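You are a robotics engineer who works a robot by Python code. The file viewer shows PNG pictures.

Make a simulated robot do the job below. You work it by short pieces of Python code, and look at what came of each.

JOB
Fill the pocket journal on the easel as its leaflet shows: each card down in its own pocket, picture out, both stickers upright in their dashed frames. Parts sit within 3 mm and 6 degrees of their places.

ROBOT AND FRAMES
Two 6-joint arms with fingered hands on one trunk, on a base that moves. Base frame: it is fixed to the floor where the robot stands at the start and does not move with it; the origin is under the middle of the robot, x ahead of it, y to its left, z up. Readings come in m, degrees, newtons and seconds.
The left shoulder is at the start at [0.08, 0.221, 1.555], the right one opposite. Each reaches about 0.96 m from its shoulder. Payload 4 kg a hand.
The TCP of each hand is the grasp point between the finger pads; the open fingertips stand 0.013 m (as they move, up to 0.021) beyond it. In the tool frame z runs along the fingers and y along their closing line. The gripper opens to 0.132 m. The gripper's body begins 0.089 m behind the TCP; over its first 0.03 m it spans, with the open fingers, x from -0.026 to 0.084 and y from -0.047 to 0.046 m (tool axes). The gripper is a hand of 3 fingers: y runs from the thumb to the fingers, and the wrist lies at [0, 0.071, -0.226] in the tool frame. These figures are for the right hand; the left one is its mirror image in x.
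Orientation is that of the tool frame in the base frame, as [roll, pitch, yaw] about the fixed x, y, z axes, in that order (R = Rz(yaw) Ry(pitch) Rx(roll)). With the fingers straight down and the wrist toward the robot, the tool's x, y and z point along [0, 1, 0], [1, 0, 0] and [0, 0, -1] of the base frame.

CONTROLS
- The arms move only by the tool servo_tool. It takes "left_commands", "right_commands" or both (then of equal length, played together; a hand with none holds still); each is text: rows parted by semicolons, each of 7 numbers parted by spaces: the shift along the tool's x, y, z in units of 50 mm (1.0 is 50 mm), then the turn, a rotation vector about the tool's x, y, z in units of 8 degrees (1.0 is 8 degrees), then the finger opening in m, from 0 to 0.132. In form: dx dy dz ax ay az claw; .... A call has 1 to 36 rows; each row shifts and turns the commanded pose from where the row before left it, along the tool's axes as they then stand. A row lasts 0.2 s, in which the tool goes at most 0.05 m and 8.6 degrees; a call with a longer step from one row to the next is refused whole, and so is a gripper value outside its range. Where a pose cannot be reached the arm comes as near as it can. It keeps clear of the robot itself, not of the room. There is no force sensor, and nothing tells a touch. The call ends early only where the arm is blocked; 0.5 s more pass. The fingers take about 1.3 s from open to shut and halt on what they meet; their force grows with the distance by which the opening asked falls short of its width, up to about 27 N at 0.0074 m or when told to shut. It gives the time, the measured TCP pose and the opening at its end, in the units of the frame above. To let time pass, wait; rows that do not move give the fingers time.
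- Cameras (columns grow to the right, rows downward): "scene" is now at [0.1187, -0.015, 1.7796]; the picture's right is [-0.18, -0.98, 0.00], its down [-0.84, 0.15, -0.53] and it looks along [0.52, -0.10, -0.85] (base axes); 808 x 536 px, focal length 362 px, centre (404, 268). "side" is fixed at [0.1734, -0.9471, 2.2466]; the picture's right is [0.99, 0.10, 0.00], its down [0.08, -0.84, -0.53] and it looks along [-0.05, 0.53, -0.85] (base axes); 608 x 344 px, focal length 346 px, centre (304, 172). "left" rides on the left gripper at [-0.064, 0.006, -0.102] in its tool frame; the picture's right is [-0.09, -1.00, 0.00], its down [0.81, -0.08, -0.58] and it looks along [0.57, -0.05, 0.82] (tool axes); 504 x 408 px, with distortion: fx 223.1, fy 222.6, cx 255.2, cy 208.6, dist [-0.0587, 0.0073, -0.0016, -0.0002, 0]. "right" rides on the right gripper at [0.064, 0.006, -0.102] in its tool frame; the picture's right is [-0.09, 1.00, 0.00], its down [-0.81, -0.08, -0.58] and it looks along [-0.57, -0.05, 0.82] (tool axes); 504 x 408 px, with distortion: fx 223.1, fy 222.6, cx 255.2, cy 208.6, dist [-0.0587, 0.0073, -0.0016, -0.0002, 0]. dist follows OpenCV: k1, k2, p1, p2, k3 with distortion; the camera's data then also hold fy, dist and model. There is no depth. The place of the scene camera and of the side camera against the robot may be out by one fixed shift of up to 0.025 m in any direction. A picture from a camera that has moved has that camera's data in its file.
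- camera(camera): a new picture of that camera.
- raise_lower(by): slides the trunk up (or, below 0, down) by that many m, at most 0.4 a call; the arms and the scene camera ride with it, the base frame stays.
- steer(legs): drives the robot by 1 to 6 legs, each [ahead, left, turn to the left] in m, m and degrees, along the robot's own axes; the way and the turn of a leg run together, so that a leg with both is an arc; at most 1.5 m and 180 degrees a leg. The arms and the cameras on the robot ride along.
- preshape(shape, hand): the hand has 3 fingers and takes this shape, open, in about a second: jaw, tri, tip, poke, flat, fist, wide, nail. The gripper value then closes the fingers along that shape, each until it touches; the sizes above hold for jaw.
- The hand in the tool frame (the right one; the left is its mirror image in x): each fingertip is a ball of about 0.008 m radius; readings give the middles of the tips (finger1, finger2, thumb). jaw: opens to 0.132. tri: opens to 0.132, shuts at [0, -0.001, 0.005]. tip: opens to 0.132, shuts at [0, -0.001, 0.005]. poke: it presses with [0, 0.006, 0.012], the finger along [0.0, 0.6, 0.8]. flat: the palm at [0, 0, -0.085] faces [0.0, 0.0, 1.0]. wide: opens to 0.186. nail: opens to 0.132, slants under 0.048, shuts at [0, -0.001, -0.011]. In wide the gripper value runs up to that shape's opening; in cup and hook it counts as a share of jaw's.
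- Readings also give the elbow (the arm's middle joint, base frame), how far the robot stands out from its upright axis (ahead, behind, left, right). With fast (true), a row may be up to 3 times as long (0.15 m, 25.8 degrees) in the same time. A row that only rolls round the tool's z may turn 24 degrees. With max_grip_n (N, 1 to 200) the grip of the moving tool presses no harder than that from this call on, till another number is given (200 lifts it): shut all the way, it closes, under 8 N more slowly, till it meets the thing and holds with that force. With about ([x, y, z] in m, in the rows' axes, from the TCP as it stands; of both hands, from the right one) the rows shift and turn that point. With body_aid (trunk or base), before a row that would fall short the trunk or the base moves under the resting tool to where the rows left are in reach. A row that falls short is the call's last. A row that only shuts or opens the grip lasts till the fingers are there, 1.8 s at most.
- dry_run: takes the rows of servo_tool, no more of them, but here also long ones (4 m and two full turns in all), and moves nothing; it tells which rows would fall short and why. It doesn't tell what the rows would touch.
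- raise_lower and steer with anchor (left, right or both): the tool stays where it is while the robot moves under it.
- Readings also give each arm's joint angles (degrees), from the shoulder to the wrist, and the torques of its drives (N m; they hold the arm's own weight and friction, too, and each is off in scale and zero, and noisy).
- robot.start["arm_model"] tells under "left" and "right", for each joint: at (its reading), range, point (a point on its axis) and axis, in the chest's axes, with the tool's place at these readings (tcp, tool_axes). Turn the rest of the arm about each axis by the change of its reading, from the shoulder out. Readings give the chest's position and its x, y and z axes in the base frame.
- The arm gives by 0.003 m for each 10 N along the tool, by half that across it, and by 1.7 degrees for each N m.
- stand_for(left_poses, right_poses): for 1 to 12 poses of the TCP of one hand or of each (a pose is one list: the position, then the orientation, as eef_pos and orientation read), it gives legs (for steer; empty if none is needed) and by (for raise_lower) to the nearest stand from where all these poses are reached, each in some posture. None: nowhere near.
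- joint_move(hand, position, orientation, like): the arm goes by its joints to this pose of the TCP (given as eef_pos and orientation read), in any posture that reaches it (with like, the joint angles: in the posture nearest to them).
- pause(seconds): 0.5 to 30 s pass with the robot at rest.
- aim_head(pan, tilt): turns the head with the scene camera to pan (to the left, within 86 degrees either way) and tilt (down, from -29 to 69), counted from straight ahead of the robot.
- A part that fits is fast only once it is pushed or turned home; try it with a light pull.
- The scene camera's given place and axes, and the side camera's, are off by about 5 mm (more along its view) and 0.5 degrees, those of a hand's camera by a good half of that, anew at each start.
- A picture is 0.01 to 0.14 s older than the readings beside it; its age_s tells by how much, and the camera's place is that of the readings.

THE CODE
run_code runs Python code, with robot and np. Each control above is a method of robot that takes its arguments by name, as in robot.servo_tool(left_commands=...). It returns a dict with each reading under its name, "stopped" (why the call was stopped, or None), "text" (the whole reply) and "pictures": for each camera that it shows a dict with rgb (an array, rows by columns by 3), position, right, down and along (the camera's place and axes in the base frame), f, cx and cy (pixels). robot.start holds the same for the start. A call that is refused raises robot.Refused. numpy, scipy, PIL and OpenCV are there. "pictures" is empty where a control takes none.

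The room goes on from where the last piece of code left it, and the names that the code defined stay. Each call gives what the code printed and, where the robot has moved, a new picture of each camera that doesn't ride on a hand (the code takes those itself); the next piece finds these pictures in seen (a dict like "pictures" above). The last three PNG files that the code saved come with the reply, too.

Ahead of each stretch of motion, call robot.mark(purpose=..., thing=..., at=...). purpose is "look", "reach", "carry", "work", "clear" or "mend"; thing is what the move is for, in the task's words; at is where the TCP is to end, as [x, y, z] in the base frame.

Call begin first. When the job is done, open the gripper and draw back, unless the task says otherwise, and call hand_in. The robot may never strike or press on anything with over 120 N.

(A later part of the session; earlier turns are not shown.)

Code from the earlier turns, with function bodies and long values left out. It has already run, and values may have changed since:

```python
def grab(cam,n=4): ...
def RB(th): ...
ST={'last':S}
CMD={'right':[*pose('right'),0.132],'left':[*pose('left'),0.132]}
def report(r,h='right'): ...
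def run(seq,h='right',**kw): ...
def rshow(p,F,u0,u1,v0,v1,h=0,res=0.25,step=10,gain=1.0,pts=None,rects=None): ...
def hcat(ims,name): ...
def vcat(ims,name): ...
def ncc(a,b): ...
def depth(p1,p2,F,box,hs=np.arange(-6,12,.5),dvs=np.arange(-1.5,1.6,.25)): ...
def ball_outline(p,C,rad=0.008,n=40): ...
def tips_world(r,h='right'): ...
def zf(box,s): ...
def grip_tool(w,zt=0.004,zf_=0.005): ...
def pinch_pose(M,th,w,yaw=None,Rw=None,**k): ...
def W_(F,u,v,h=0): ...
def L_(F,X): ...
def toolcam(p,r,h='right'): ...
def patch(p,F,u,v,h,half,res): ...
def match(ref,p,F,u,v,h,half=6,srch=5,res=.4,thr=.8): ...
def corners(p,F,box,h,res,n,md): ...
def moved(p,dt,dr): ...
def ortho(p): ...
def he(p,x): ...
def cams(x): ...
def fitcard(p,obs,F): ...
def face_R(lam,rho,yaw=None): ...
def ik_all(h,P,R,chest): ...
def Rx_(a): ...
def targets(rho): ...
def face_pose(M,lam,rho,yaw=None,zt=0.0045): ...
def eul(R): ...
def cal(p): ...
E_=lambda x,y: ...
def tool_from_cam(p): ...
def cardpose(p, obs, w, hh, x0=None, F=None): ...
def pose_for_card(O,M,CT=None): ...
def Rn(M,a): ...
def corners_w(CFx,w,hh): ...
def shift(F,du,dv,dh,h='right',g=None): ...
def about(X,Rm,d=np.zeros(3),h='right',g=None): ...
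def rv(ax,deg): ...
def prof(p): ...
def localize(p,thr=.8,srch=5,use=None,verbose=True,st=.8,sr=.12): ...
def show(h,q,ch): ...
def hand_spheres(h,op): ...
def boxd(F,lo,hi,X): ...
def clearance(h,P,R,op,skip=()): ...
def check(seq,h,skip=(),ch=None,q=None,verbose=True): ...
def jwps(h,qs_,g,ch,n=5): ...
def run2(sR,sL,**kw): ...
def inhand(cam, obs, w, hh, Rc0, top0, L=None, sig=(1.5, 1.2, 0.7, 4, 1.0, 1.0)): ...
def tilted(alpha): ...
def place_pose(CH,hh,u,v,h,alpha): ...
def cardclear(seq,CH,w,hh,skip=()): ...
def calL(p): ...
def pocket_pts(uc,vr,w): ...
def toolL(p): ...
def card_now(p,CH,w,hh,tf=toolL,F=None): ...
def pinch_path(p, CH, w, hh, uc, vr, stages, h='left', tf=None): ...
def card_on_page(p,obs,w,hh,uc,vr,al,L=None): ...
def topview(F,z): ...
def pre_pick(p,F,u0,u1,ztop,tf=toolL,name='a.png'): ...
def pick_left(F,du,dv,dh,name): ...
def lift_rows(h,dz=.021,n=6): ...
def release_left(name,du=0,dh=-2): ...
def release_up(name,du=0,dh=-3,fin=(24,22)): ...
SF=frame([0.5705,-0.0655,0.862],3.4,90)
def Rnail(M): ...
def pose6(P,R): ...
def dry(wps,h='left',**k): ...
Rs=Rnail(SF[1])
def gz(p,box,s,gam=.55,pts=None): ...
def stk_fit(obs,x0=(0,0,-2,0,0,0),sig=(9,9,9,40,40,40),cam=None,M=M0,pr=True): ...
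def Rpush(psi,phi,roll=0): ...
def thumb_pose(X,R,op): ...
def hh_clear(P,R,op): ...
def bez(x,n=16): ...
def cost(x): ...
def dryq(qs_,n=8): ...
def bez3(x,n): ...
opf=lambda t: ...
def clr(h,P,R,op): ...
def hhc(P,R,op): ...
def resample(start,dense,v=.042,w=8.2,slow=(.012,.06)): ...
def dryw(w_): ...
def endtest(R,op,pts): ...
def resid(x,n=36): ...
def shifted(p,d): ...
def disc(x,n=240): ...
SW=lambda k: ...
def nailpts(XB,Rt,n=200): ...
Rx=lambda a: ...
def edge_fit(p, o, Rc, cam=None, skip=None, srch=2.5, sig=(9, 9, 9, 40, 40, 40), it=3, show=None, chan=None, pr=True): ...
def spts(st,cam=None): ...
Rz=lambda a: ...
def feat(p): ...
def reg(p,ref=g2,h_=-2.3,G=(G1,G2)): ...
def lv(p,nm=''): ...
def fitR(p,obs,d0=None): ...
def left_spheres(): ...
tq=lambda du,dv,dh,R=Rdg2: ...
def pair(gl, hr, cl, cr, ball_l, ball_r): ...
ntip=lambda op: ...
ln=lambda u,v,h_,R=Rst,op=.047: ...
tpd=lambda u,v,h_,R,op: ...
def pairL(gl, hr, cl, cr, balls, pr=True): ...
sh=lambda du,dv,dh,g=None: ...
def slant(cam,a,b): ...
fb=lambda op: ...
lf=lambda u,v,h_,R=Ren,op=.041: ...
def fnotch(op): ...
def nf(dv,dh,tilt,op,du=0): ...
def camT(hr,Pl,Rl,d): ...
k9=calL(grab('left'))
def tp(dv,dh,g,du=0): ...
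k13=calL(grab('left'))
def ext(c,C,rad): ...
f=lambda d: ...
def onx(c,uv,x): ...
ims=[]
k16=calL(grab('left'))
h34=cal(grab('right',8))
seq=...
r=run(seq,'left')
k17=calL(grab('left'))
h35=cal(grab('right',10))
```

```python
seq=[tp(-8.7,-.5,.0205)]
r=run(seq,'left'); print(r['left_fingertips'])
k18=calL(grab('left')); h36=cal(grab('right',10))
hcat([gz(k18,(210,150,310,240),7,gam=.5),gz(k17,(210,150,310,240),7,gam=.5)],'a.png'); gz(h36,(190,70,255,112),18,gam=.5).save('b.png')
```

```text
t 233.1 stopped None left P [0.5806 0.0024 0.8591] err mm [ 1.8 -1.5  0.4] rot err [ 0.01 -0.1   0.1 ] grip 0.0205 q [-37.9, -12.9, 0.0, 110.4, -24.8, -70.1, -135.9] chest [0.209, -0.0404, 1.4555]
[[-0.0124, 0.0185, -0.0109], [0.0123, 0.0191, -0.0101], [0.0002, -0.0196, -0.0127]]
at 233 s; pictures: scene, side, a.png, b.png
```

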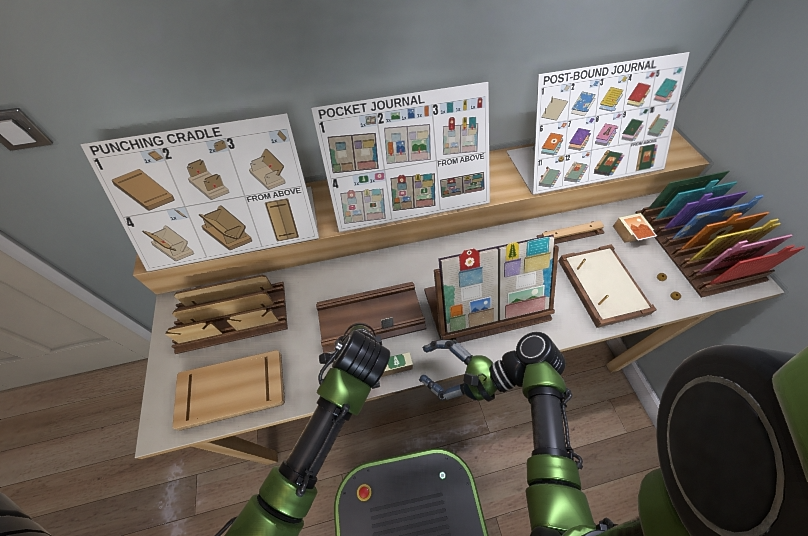

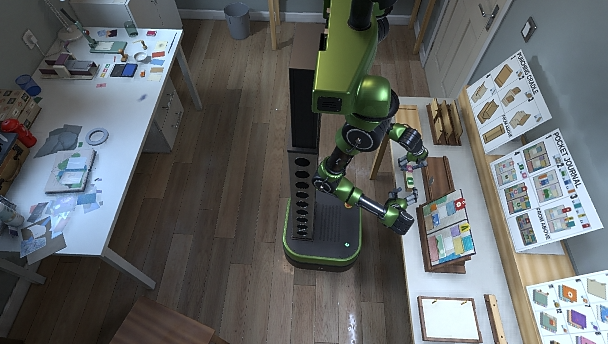

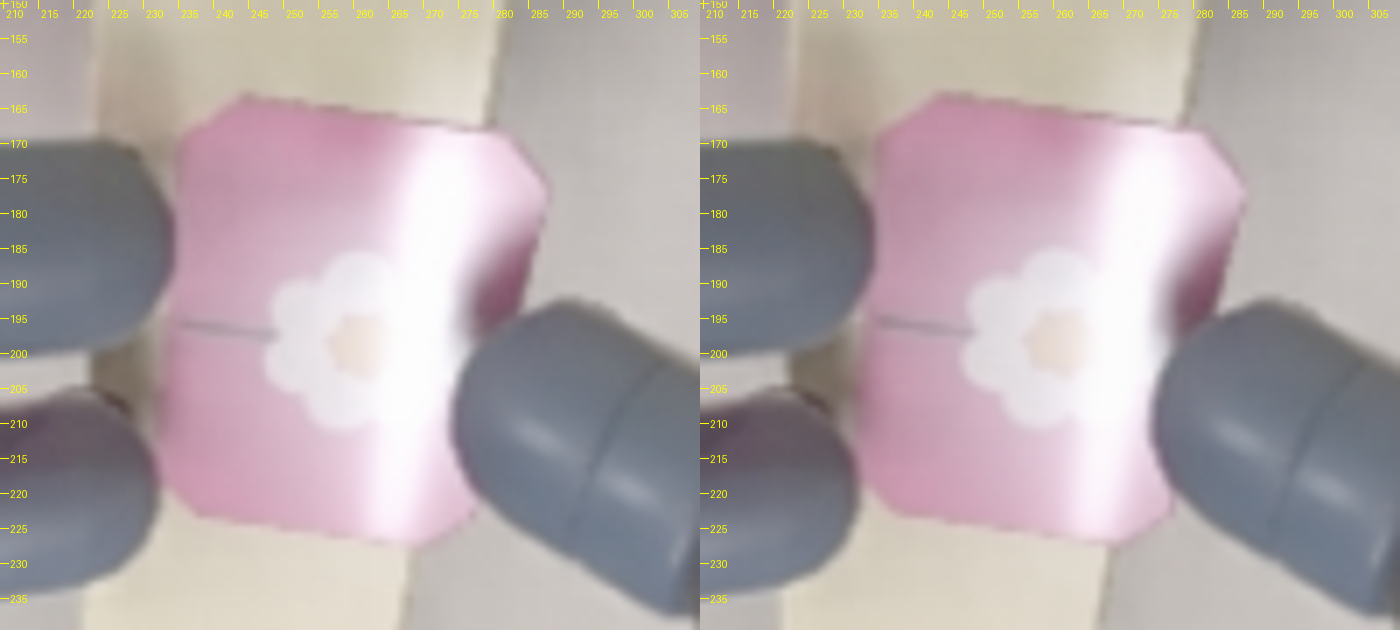

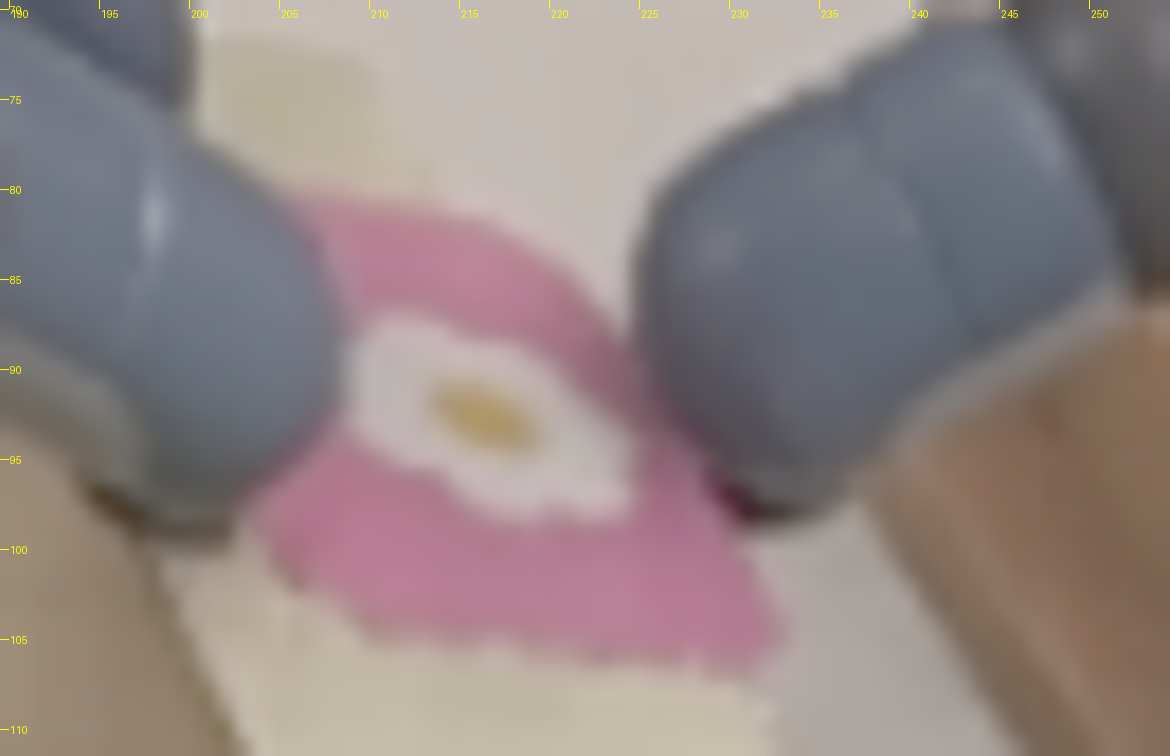

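```python
k18=calL(grab('left')); h36=cal(grab('right',10))
hcat([gz(k18,(210,150,310,240),7,gam=.5),gz(k17,(210,150,310,240),7,gam=.5)],'a.png'); gz(h36,(190,70,255,112),18,gam=.5).save('b.png')
print(L_(SF,toolL(k18)[0]),L_(SF,toolL(k17)[0]),L_(SF,toolL(k13)[0]))
```

```text
[-66.8641  13.8608  -5.3754] [-66.8636  14.0435  -5.1822] [-67.152   13.1768  -5.9423]
at 233 s; pictures: a.png, b.png
```

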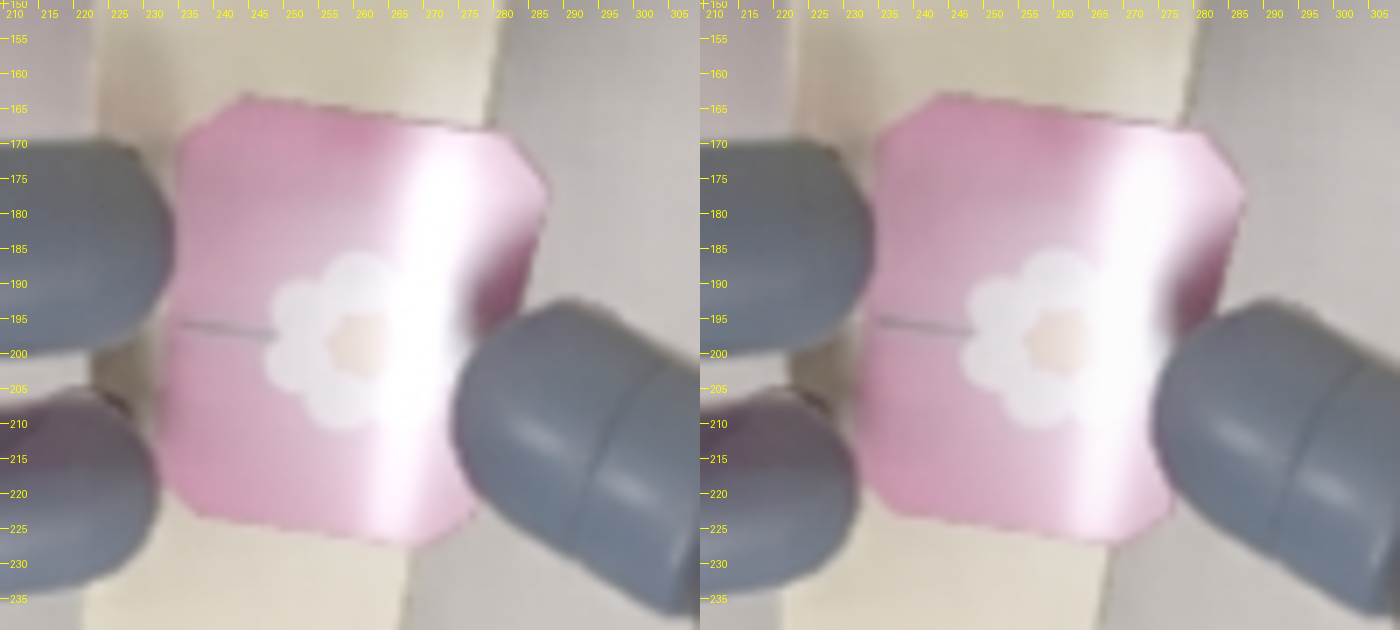

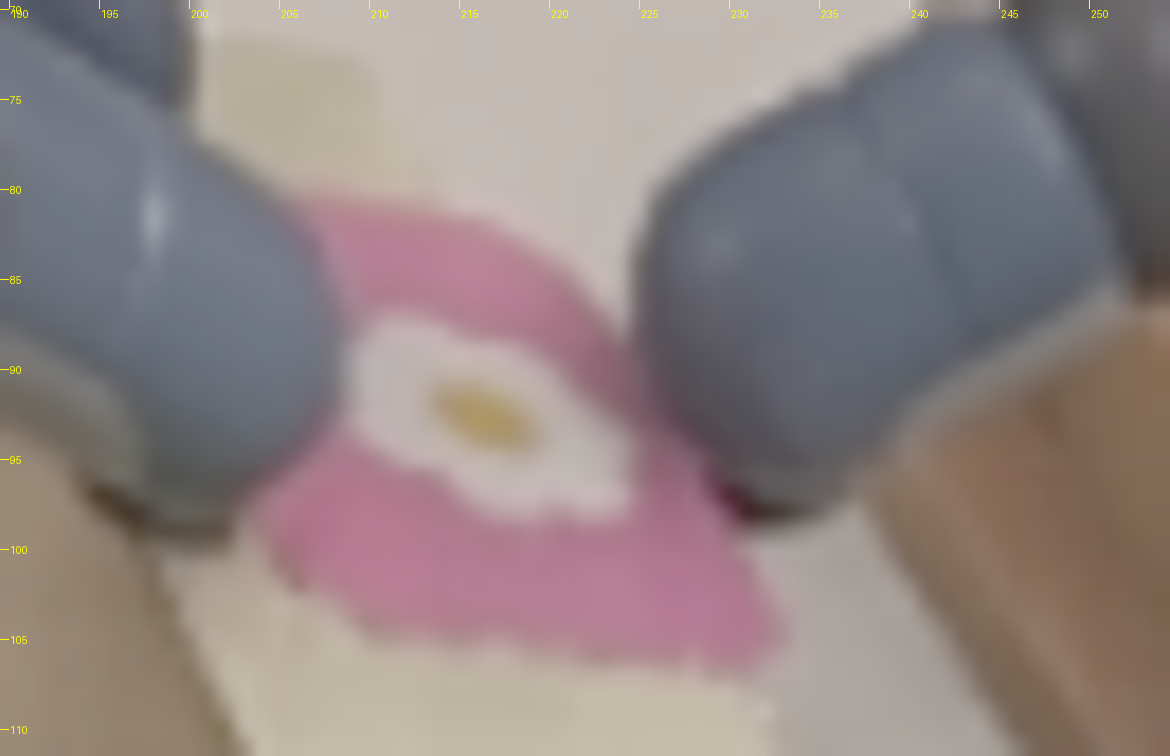

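```python
r=robot.pause(seconds=.5); ST['last']=r; report(r,'left')
k18=calL(grab('left')); h36=cal(grab('right',10))
hcat([gz(k18,(210,150,310,240),7,gam=.5),gz(k17,(210,150,310,240),7,gam=.5)],'a.png'); gz(h36,(190,70,255,112),18,gam=.5).save('b.png')
print(L_(SF,toolL(k18)[0]))
```

```text
t 233.6 stopped None left P [0.5806 0.0024 0.859 ] err mm [ 1.8 -1.5  0.3] rot err [ 0.01 -0.1   0.1 ] grip 0.0204 q [-37.9, -12.9, 0.0, 110.4, -24.8, -70.1, -135.9] chest [0.209, -0.0404, 1.4555]
[-66.8651  13.9001  -5.4758]
at 234 s; pictures: scene, side, a.png, b.png
```

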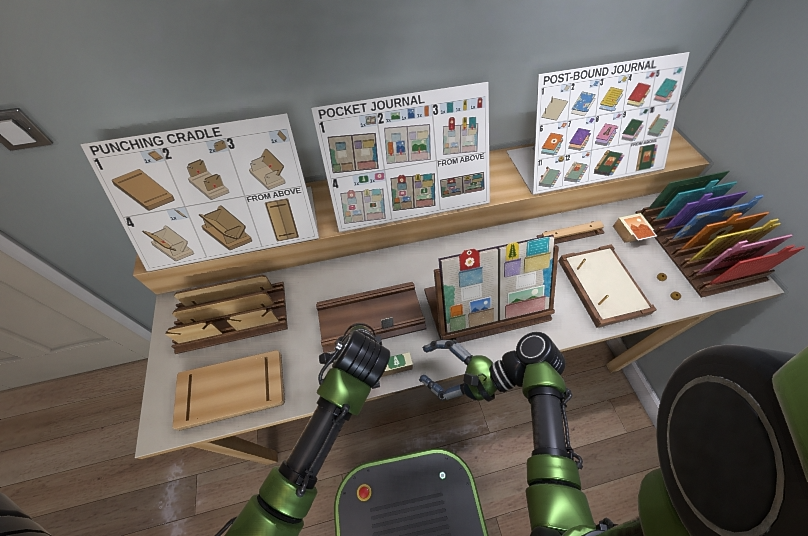

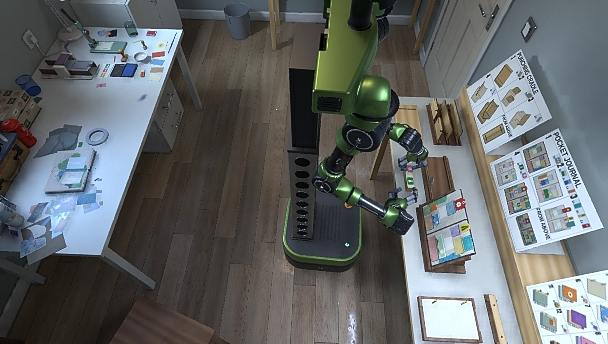

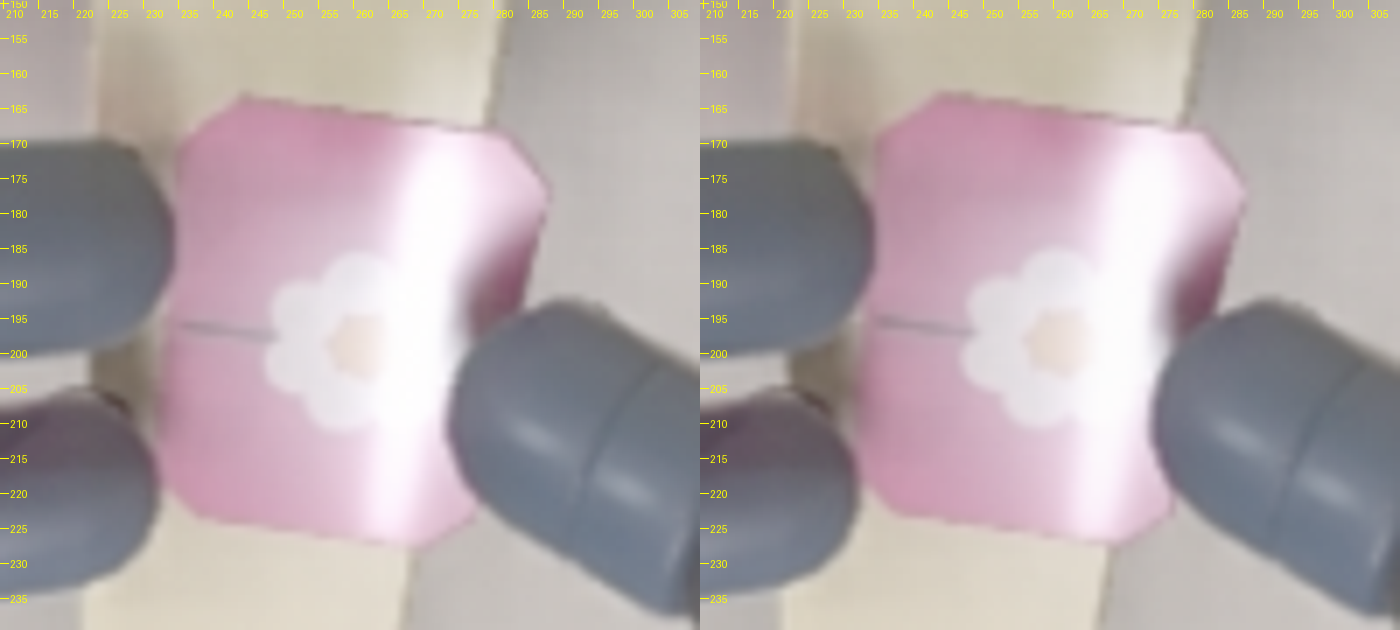

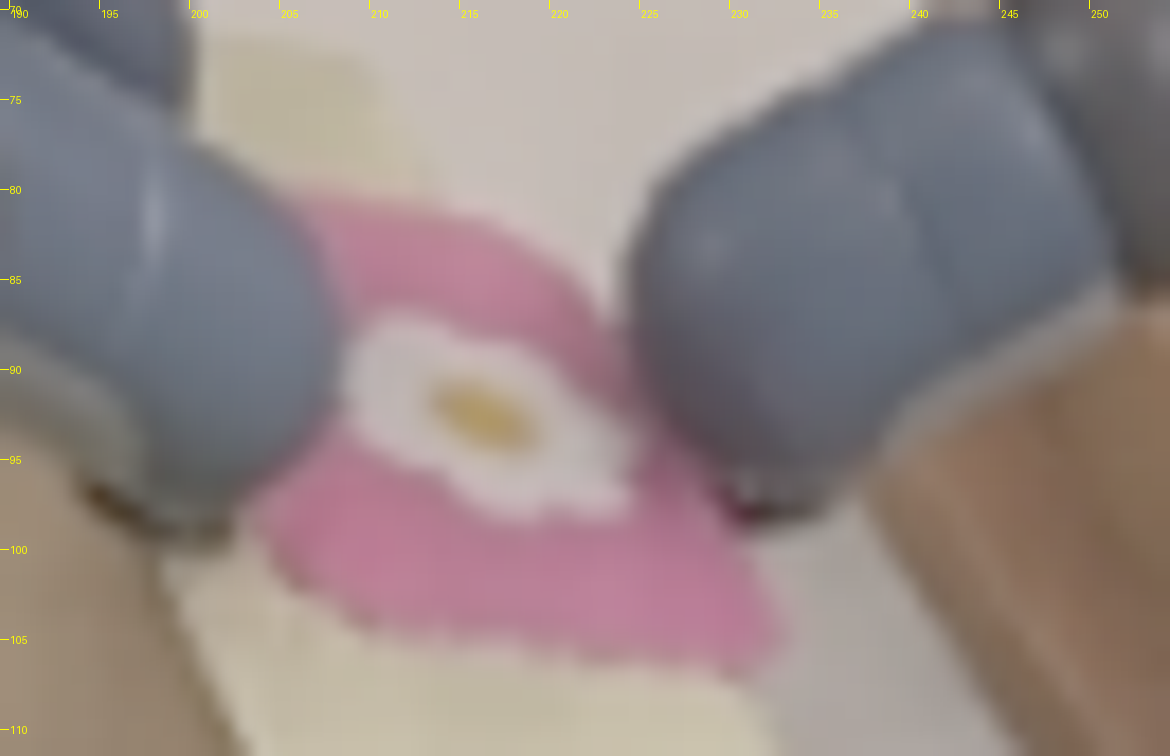

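```python
seq=[tp(-8.9,-1.4,.0205),tp(-8.9,-1.4,.0205)]
r=run(seq,'left'); print(r['left_fingertips'])
k19=calL(grab('left')); h37=cal(grab('right',10))
hcat([gz(k19,(210,150,310,240),7,gam=.5),gz(k18,(210,150,310,240),7,gam=.5)],'a.png'); gz(h37,(190,70,255,112),18,gam=.5).save('b.png')
```

```text
t 234.5 stopped None left P [0.5807 0.0028 0.8578] err mm [ 2.1 -1.1 -0. ] rot err [-0.1  -0.01  0.  ] grip 0.0212 q [-37.9, -12.9, 0.0, 110.4, -24.8, -70.0, -135.9] chest [0.2089, -0.0404, 1.4555]
[[-0.0124, 0.0185, -0.0109], [0.0123, 0.0191, -0.0101], [0.0003, -0.0191, -0.0125]]
at 235 s; pictures: scene, side, a.png, b.png
```

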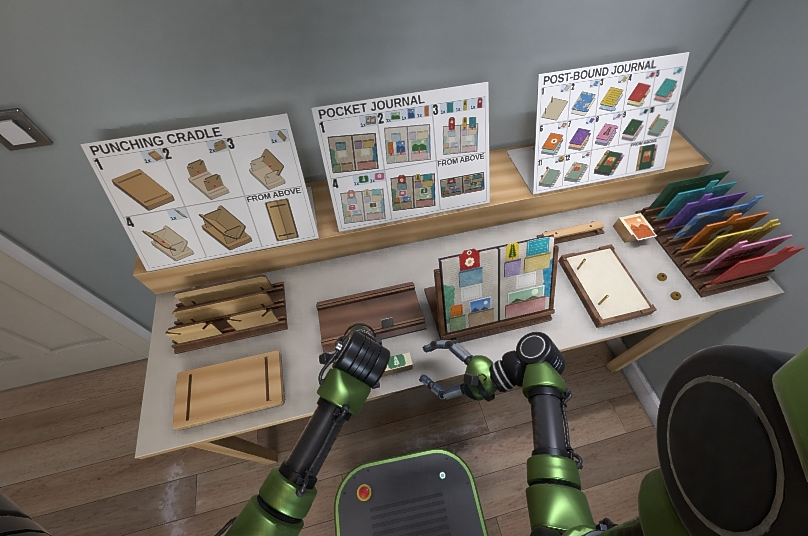

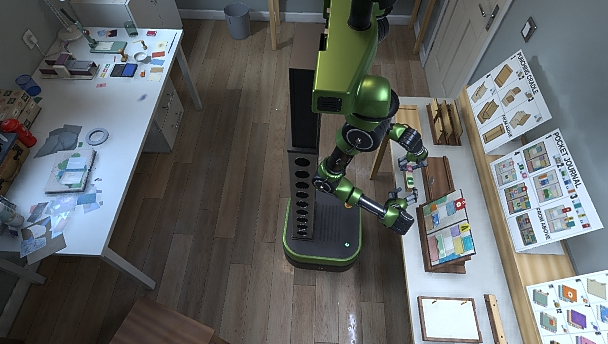

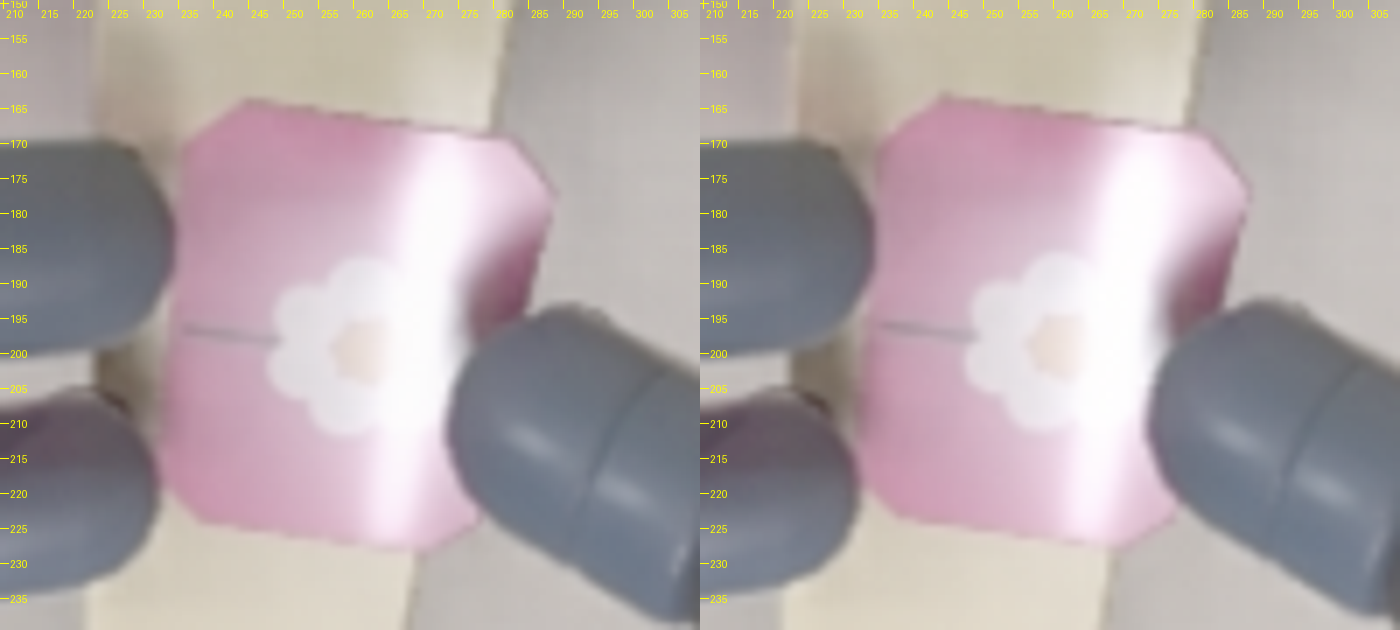

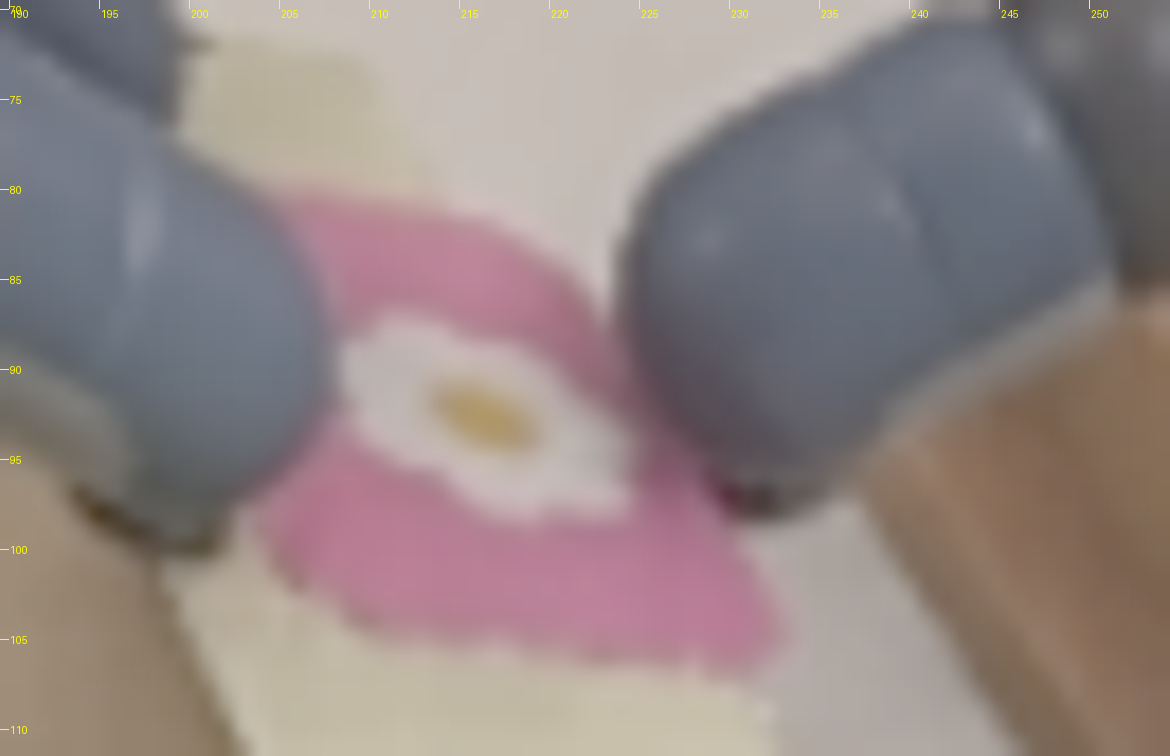

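```python
P,R,g=CMD['left']; ftip=np.array([0,.013,-.0005]); F0=L_(SF,P+R@ftip); print(F0)
def tf(dv,dh,tilt,op,du=0):
    R_=Rs@Rx(tilt); return (W_(SF,*(F0+[du,dv,dh]))-R_@ftip,R_,op)
seq=[tf(.3,.4,-4.7,.0205),tf(.6,.8,-6,.0205),tf(.7,.9,-7.2,.0205),tf(.7,.9,-8,.0205),tf(.7,.9,-8,.0205)]
r=run(seq,'left'); print(r['left_fingertips'])
k20=calL(grab('left')); h38=cal(grab('right',10))
hcat([gz(k20,(210,150,310,240),7,gam=.5),gz(k19,(210,150,310,240),7,gam=.5)],'a.png'); gz(h38,(190,70,255,112),18,gam=.5).save('b.png')
```

```text
[-68.7977  -0.7695  -2.9037]
t 235.7 stopped None left P [0.5795 0.0019 0.8574] err mm [ 0.4 -2.  -0.3] rot err [ 0.01 -0.2   0.1 ] grip 0.0207 q [-35.7, -10.8, 0.0, 109.1, -20.6, -73.3, -139.3] chest [0.2089, -0.0403, 1.4555]
[[-0.0124, 0.0185, -0.0109], [0.0123, 0.0191, -0.0101], [0.0001, -0.0177, -0.0128]]
at 236 s; pictures: scene, side, a.png, b.png
```

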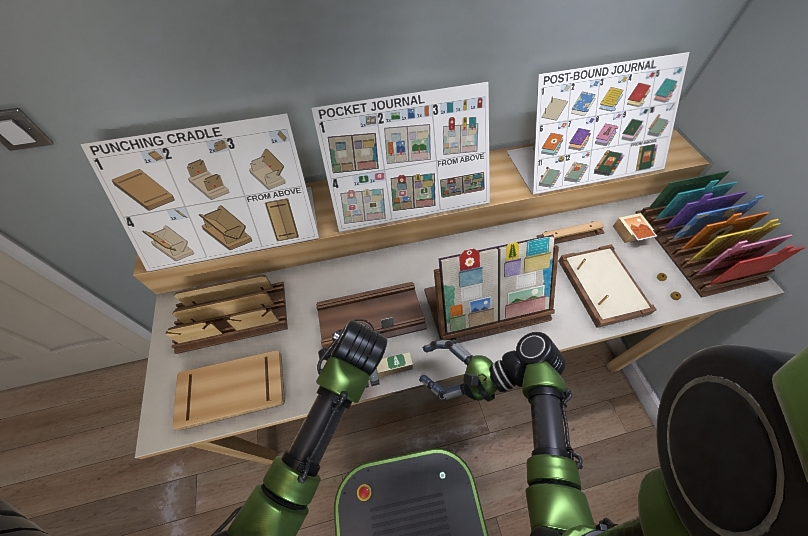

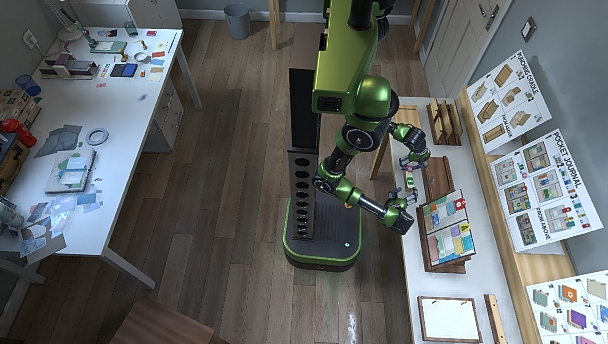

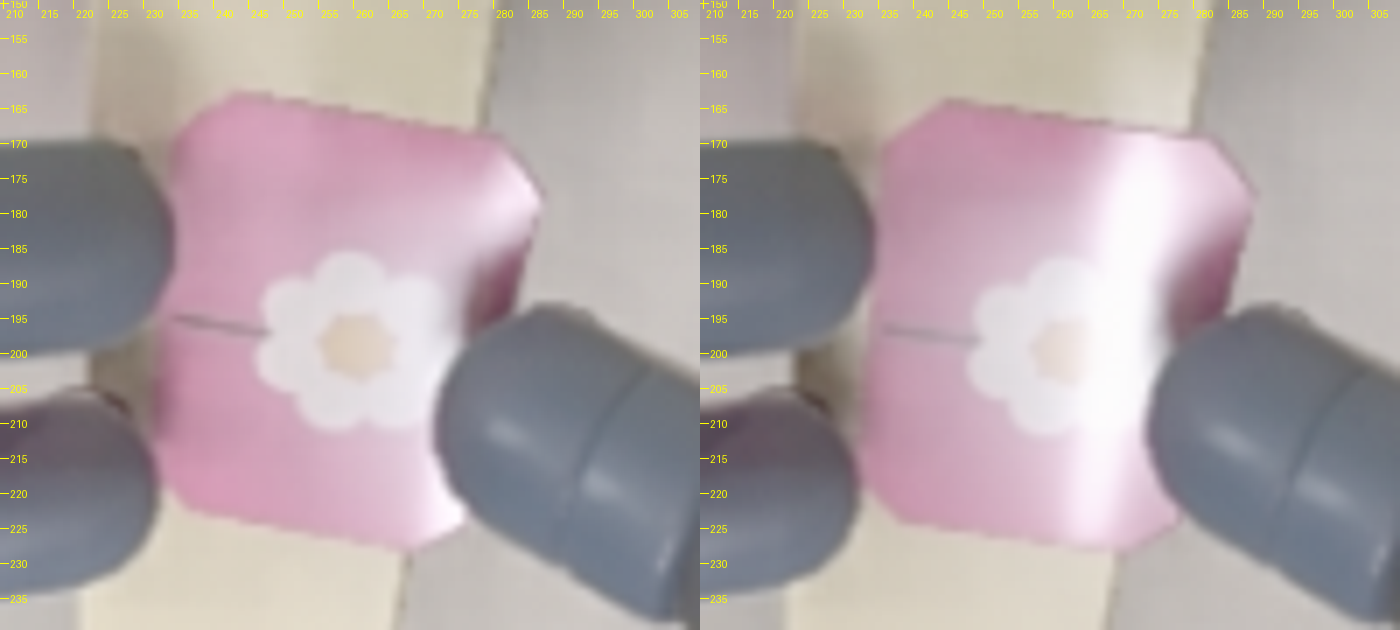

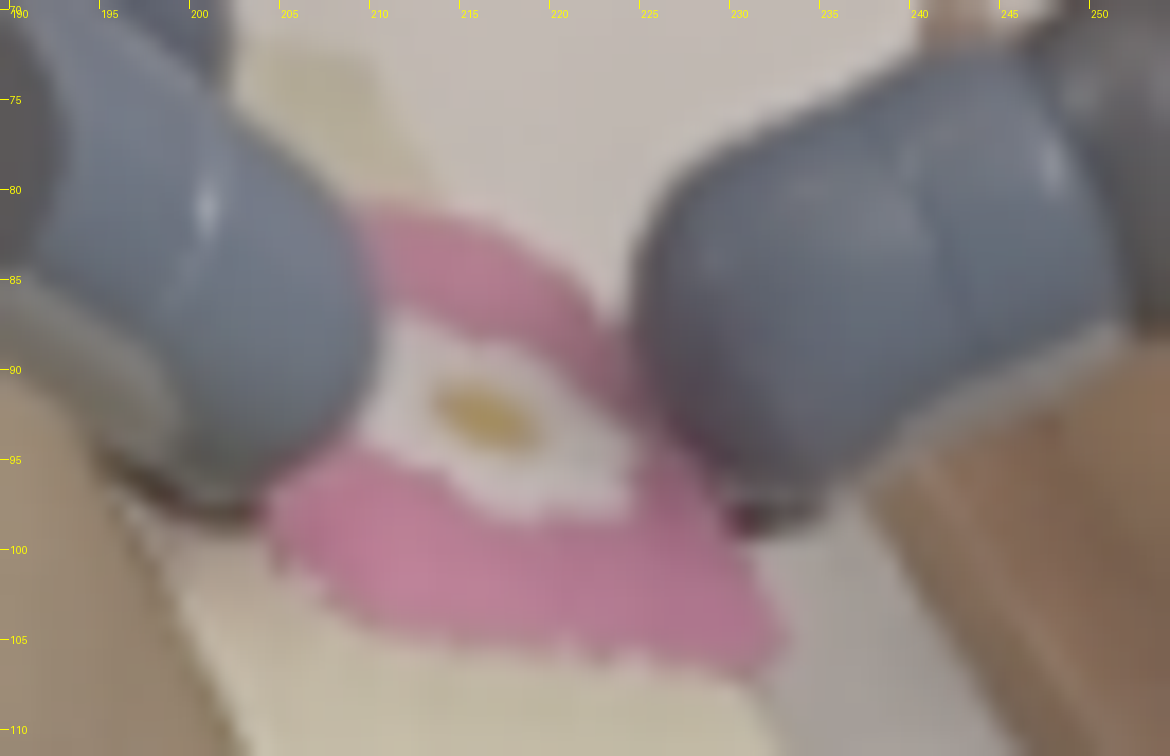

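```python
seq=[tf(-.2,.6,-8,.0205),tf(-.3,-.1,-8,.0205),tf(-.3,-.7,-8,.0205),tf(-.3,-.7,-8,.0205)]
r=run(seq,'left'); print(r['left_fingertips'])
k21=calL(grab('left')); h39=cal(grab('right',10))
hcat([gz(k21,(210,150,310,240),7,gam=.5),gz(k20,(210,150,310,240),7,gam=.5)],'a.png'); gz(h39,(190,70,255,112),18,gam=.5).save('b.png')
```

```text
t 236.7 stopped None left P [0.5794 0.0019 0.8576] err mm [ 1.3 -2.   1.5] rot err [-0.07 -0.51  0.1 ] grip 0.0202 q [-35.7, -10.8, 0.0, 109.1, -20.7, -73.2, -139.2] chest [0.2085, -0.0402, 1.4556]
[[-0.0124, 0.0185, -0.0109], [0.0123, 0.0191, -0.0101], [0.0002, -0.019, -0.0122]]
at 237 s; pictures: scene, side, a.png, b.png
```

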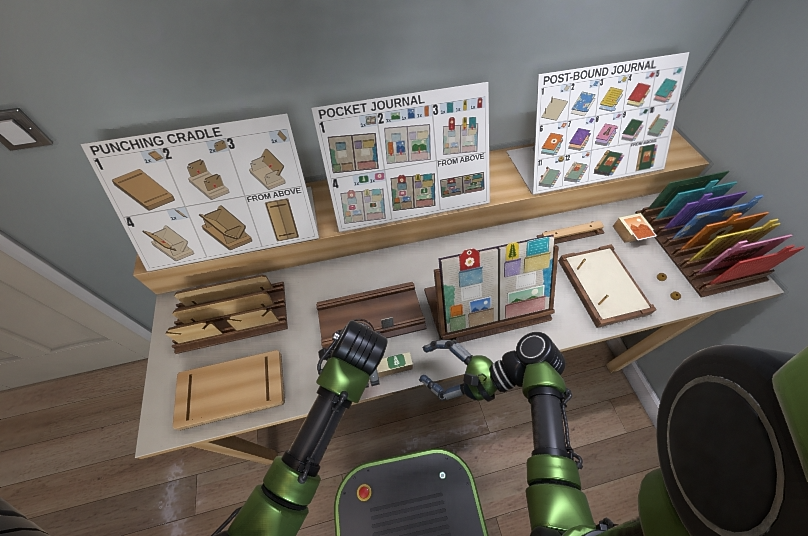

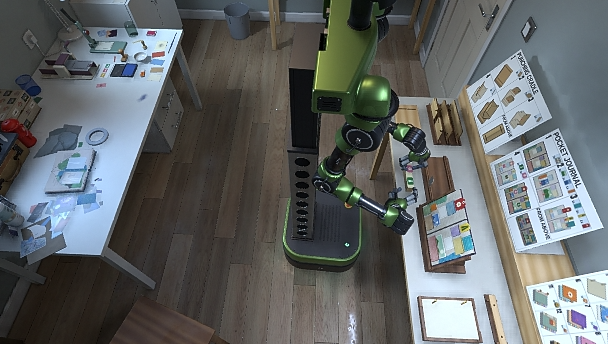

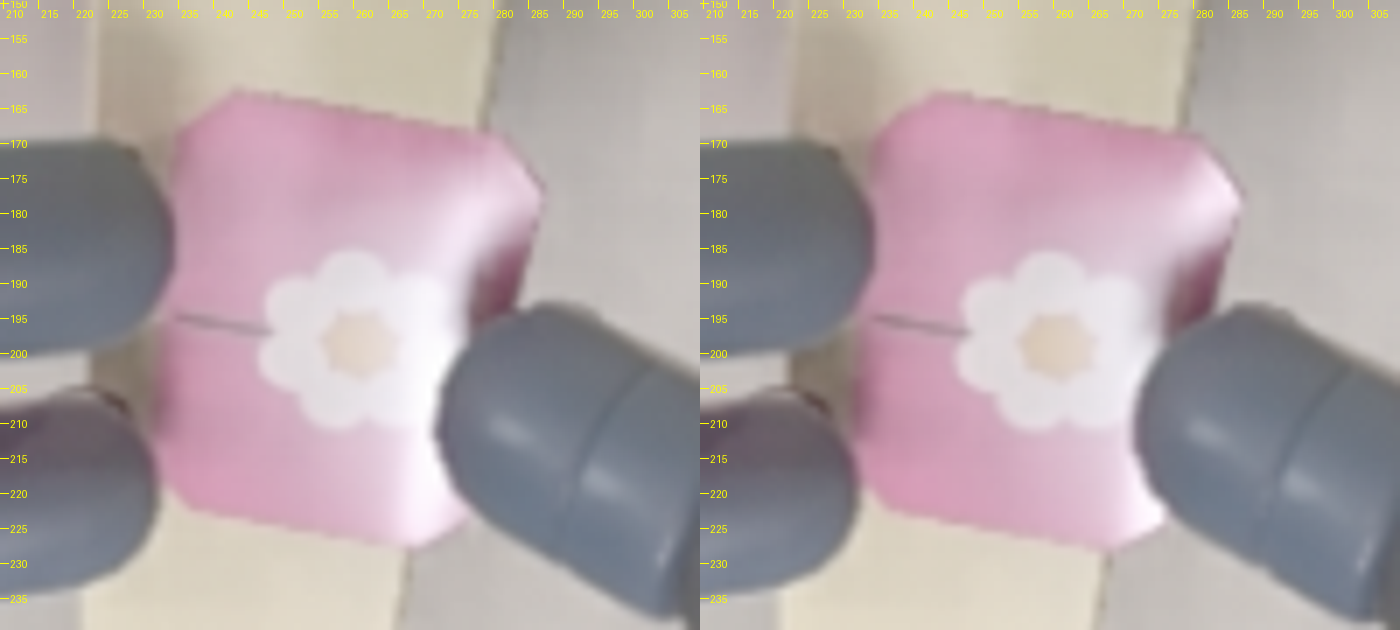

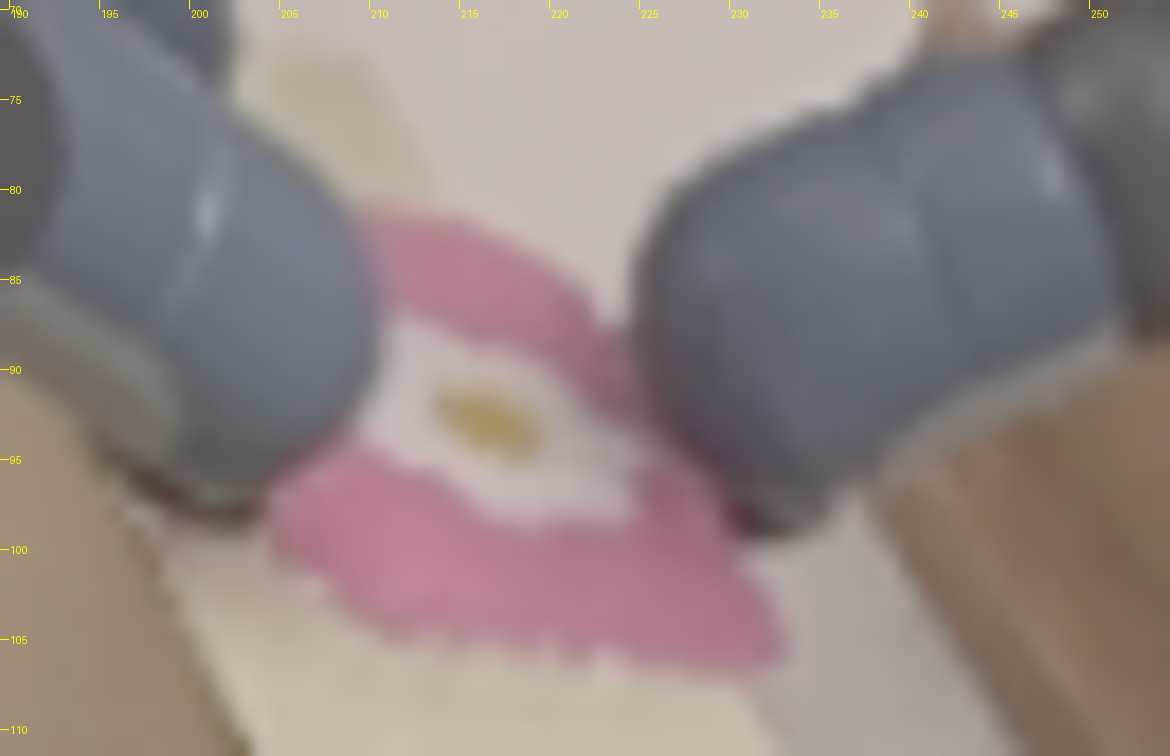

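```python
rA=ST['last']; tk=[k for k in rA if 'torque' in k and 'left' in k][0]; print(tk,rA[tk])
robot.mark(purpose='mend',thing='pink flower sticker',at=[float(x) for x in tf(.3,1.8,-8,.0205)[0]])
seq=[tf(0,.6,-8,.0205),tf(.3,1.8,-8,.0205),tf(.3,1.8,-8,.0205)]
r=run(seq,'left'); print(r['left_fingertips'],r[tk])
k22=calL(grab('left')); h40=cal(grab('right',10))
hcat([gz(k22,(210,150,310,240),7,gam=.5),gz(k21,(210,150,310,240),7,gam=.5)],'a.png'); gz(h40,(190,70,255,112),18,gam=.5).save('b.png')
```

```text
left_joint torques [-4.08, 0.17, -0.62, 4.43, 0.66, -0.05, 0.25]
t 237.9 stopped None left P [0.579  0.0018 0.857 ] err mm [ 0.3 -2.1 -1.6] rot err [-0.01  0.1   0.3 ] grip 0.0206 q [-35.7, -10.7, 0.0, 109.0, -20.5, -73.5, -139.4] chest [0.2091, -0.0405, 1.4555]
[[-0.0124, 0.0185, -0.0109], [0.0123, 0.0191, -0.0101], [0.0001, -0.0218, -0.0101]] [-3.11, 3.45, -0.65, 7.26, 0.21, 0.0, 0.06]
at 238 s; pictures: scene, side, a.png, b.png
```

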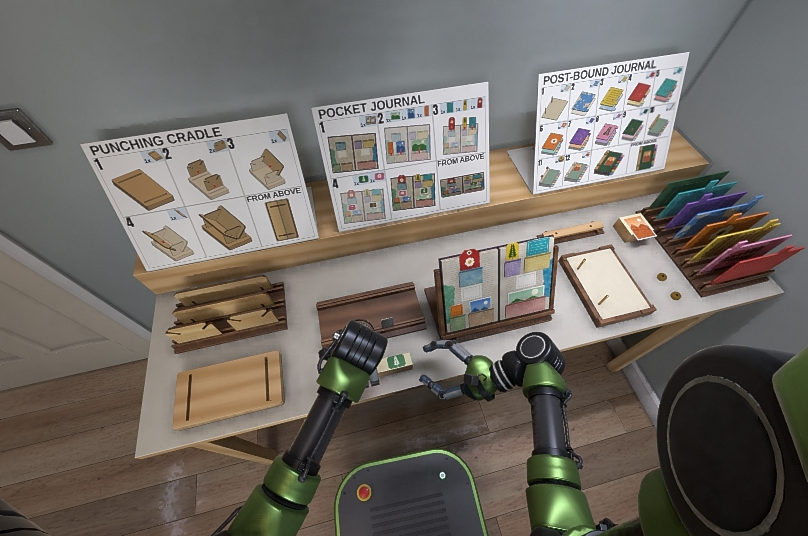

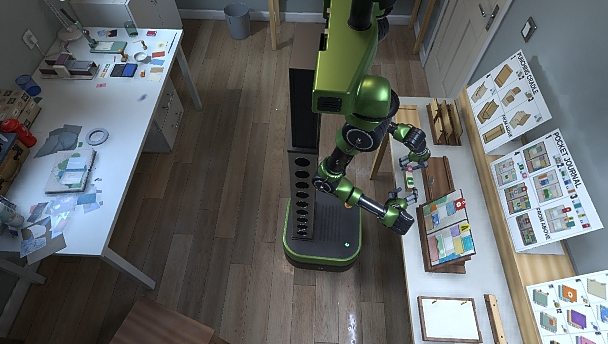

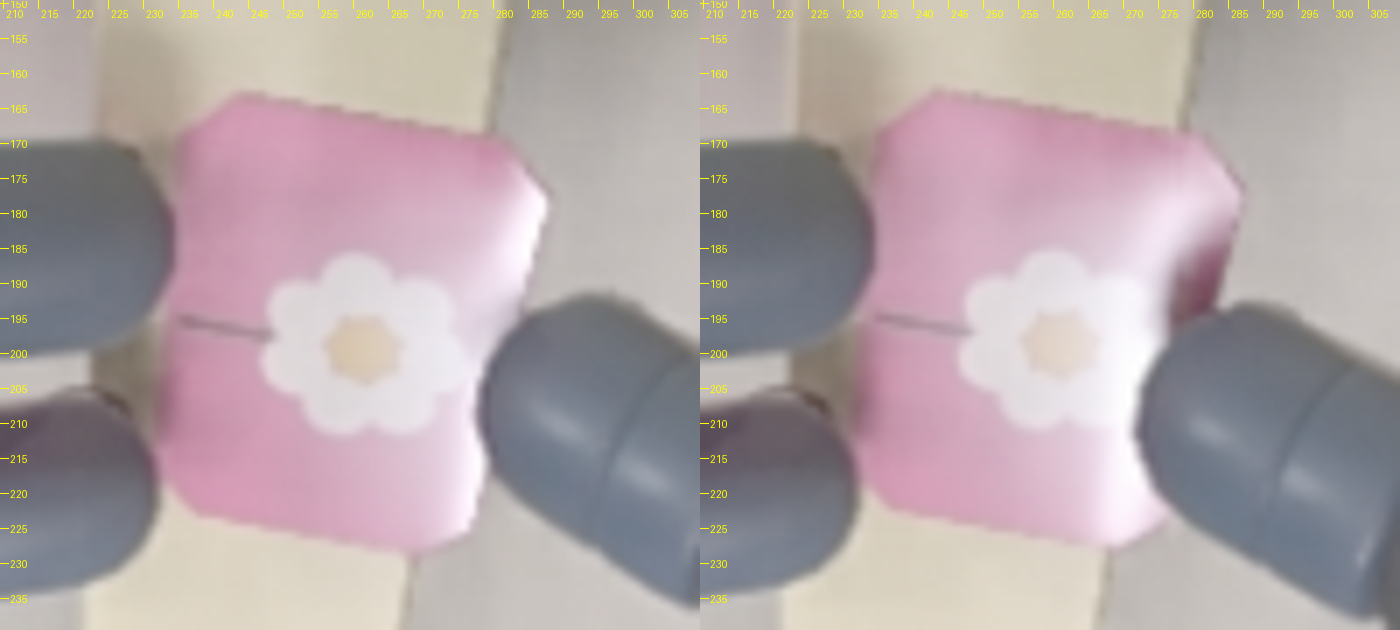

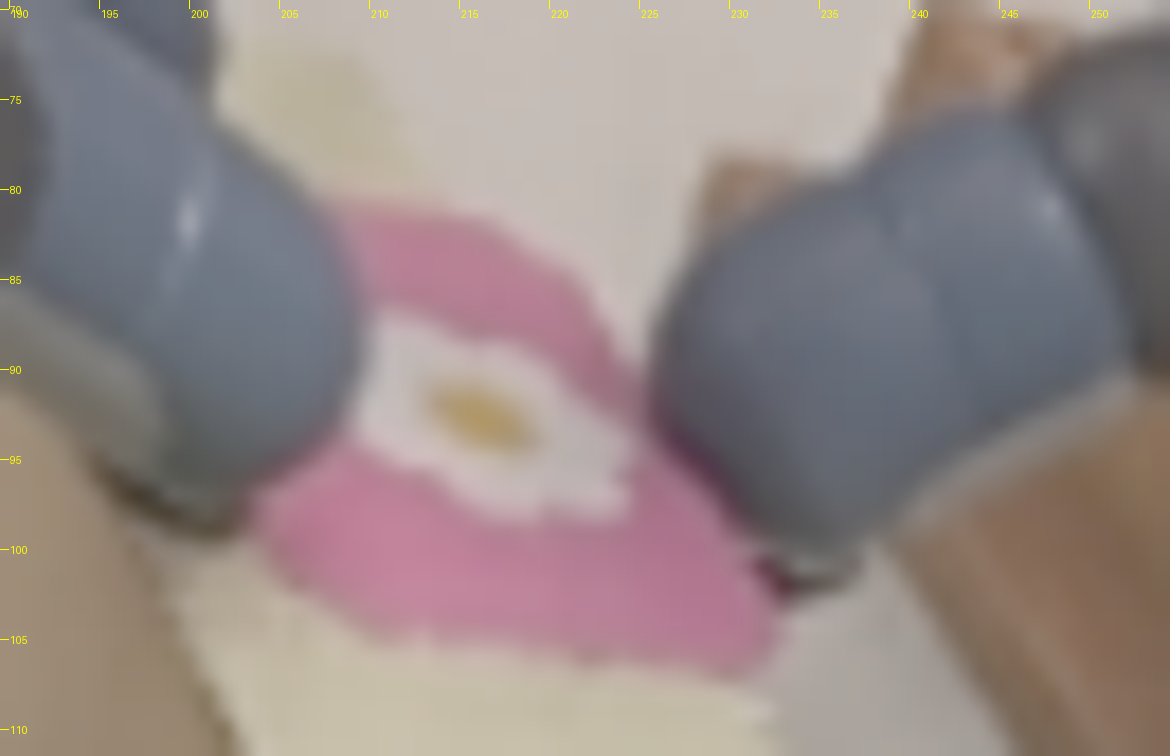

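```python
robot.mark(purpose='mend',thing='pink flower sticker',at=[float(x) for x in tf(-1.2,4.5,-8,.0205)[0]])
seq=[tf(0,2.6,-8,.0205),tf(-.5,3.3,-8,.0205),tf(-1.0,3.9,-8,.0205),tf(-1.3,4.5,-8,.0205),tf(-1.3,4.5,-8,.0205)]
r=run(seq,'left'); print(r['left_fingertips'],r[tk])
k23=calL(grab('left')); h41=cal(grab('right',10))
hcat([gz(k23,(210,150,310,240),7,gam=.5),gz(k22,(210,150,310,240),7,gam=.5)],'a.png'); gz(h41,(190,70,255,112),18,gam=.5).save('b.png')
```

```text
t 239.1 stopped None left P [0.5781 0.0023 0.8603] err mm [ 1.  -1.5 -1. ] rot err [0.09 0.11 0.1 ] grip 0.0201 q [-35.8, -10.9, 0.0, 109.5, -20.6, -73.9, -139.4] chest [0.2092, -0.0404, 1.4555]
[[-0.0124, 0.0185, -0.0109], [0.0123, 0.0191, -0.0101], [-0.0003, -0.0193, -0.012]] [-3.15, 3.13, -0.63, 7.71, 0.13, 0.11, 0.09]
at 239 s; pictures: scene, side, a.png, b.png
```

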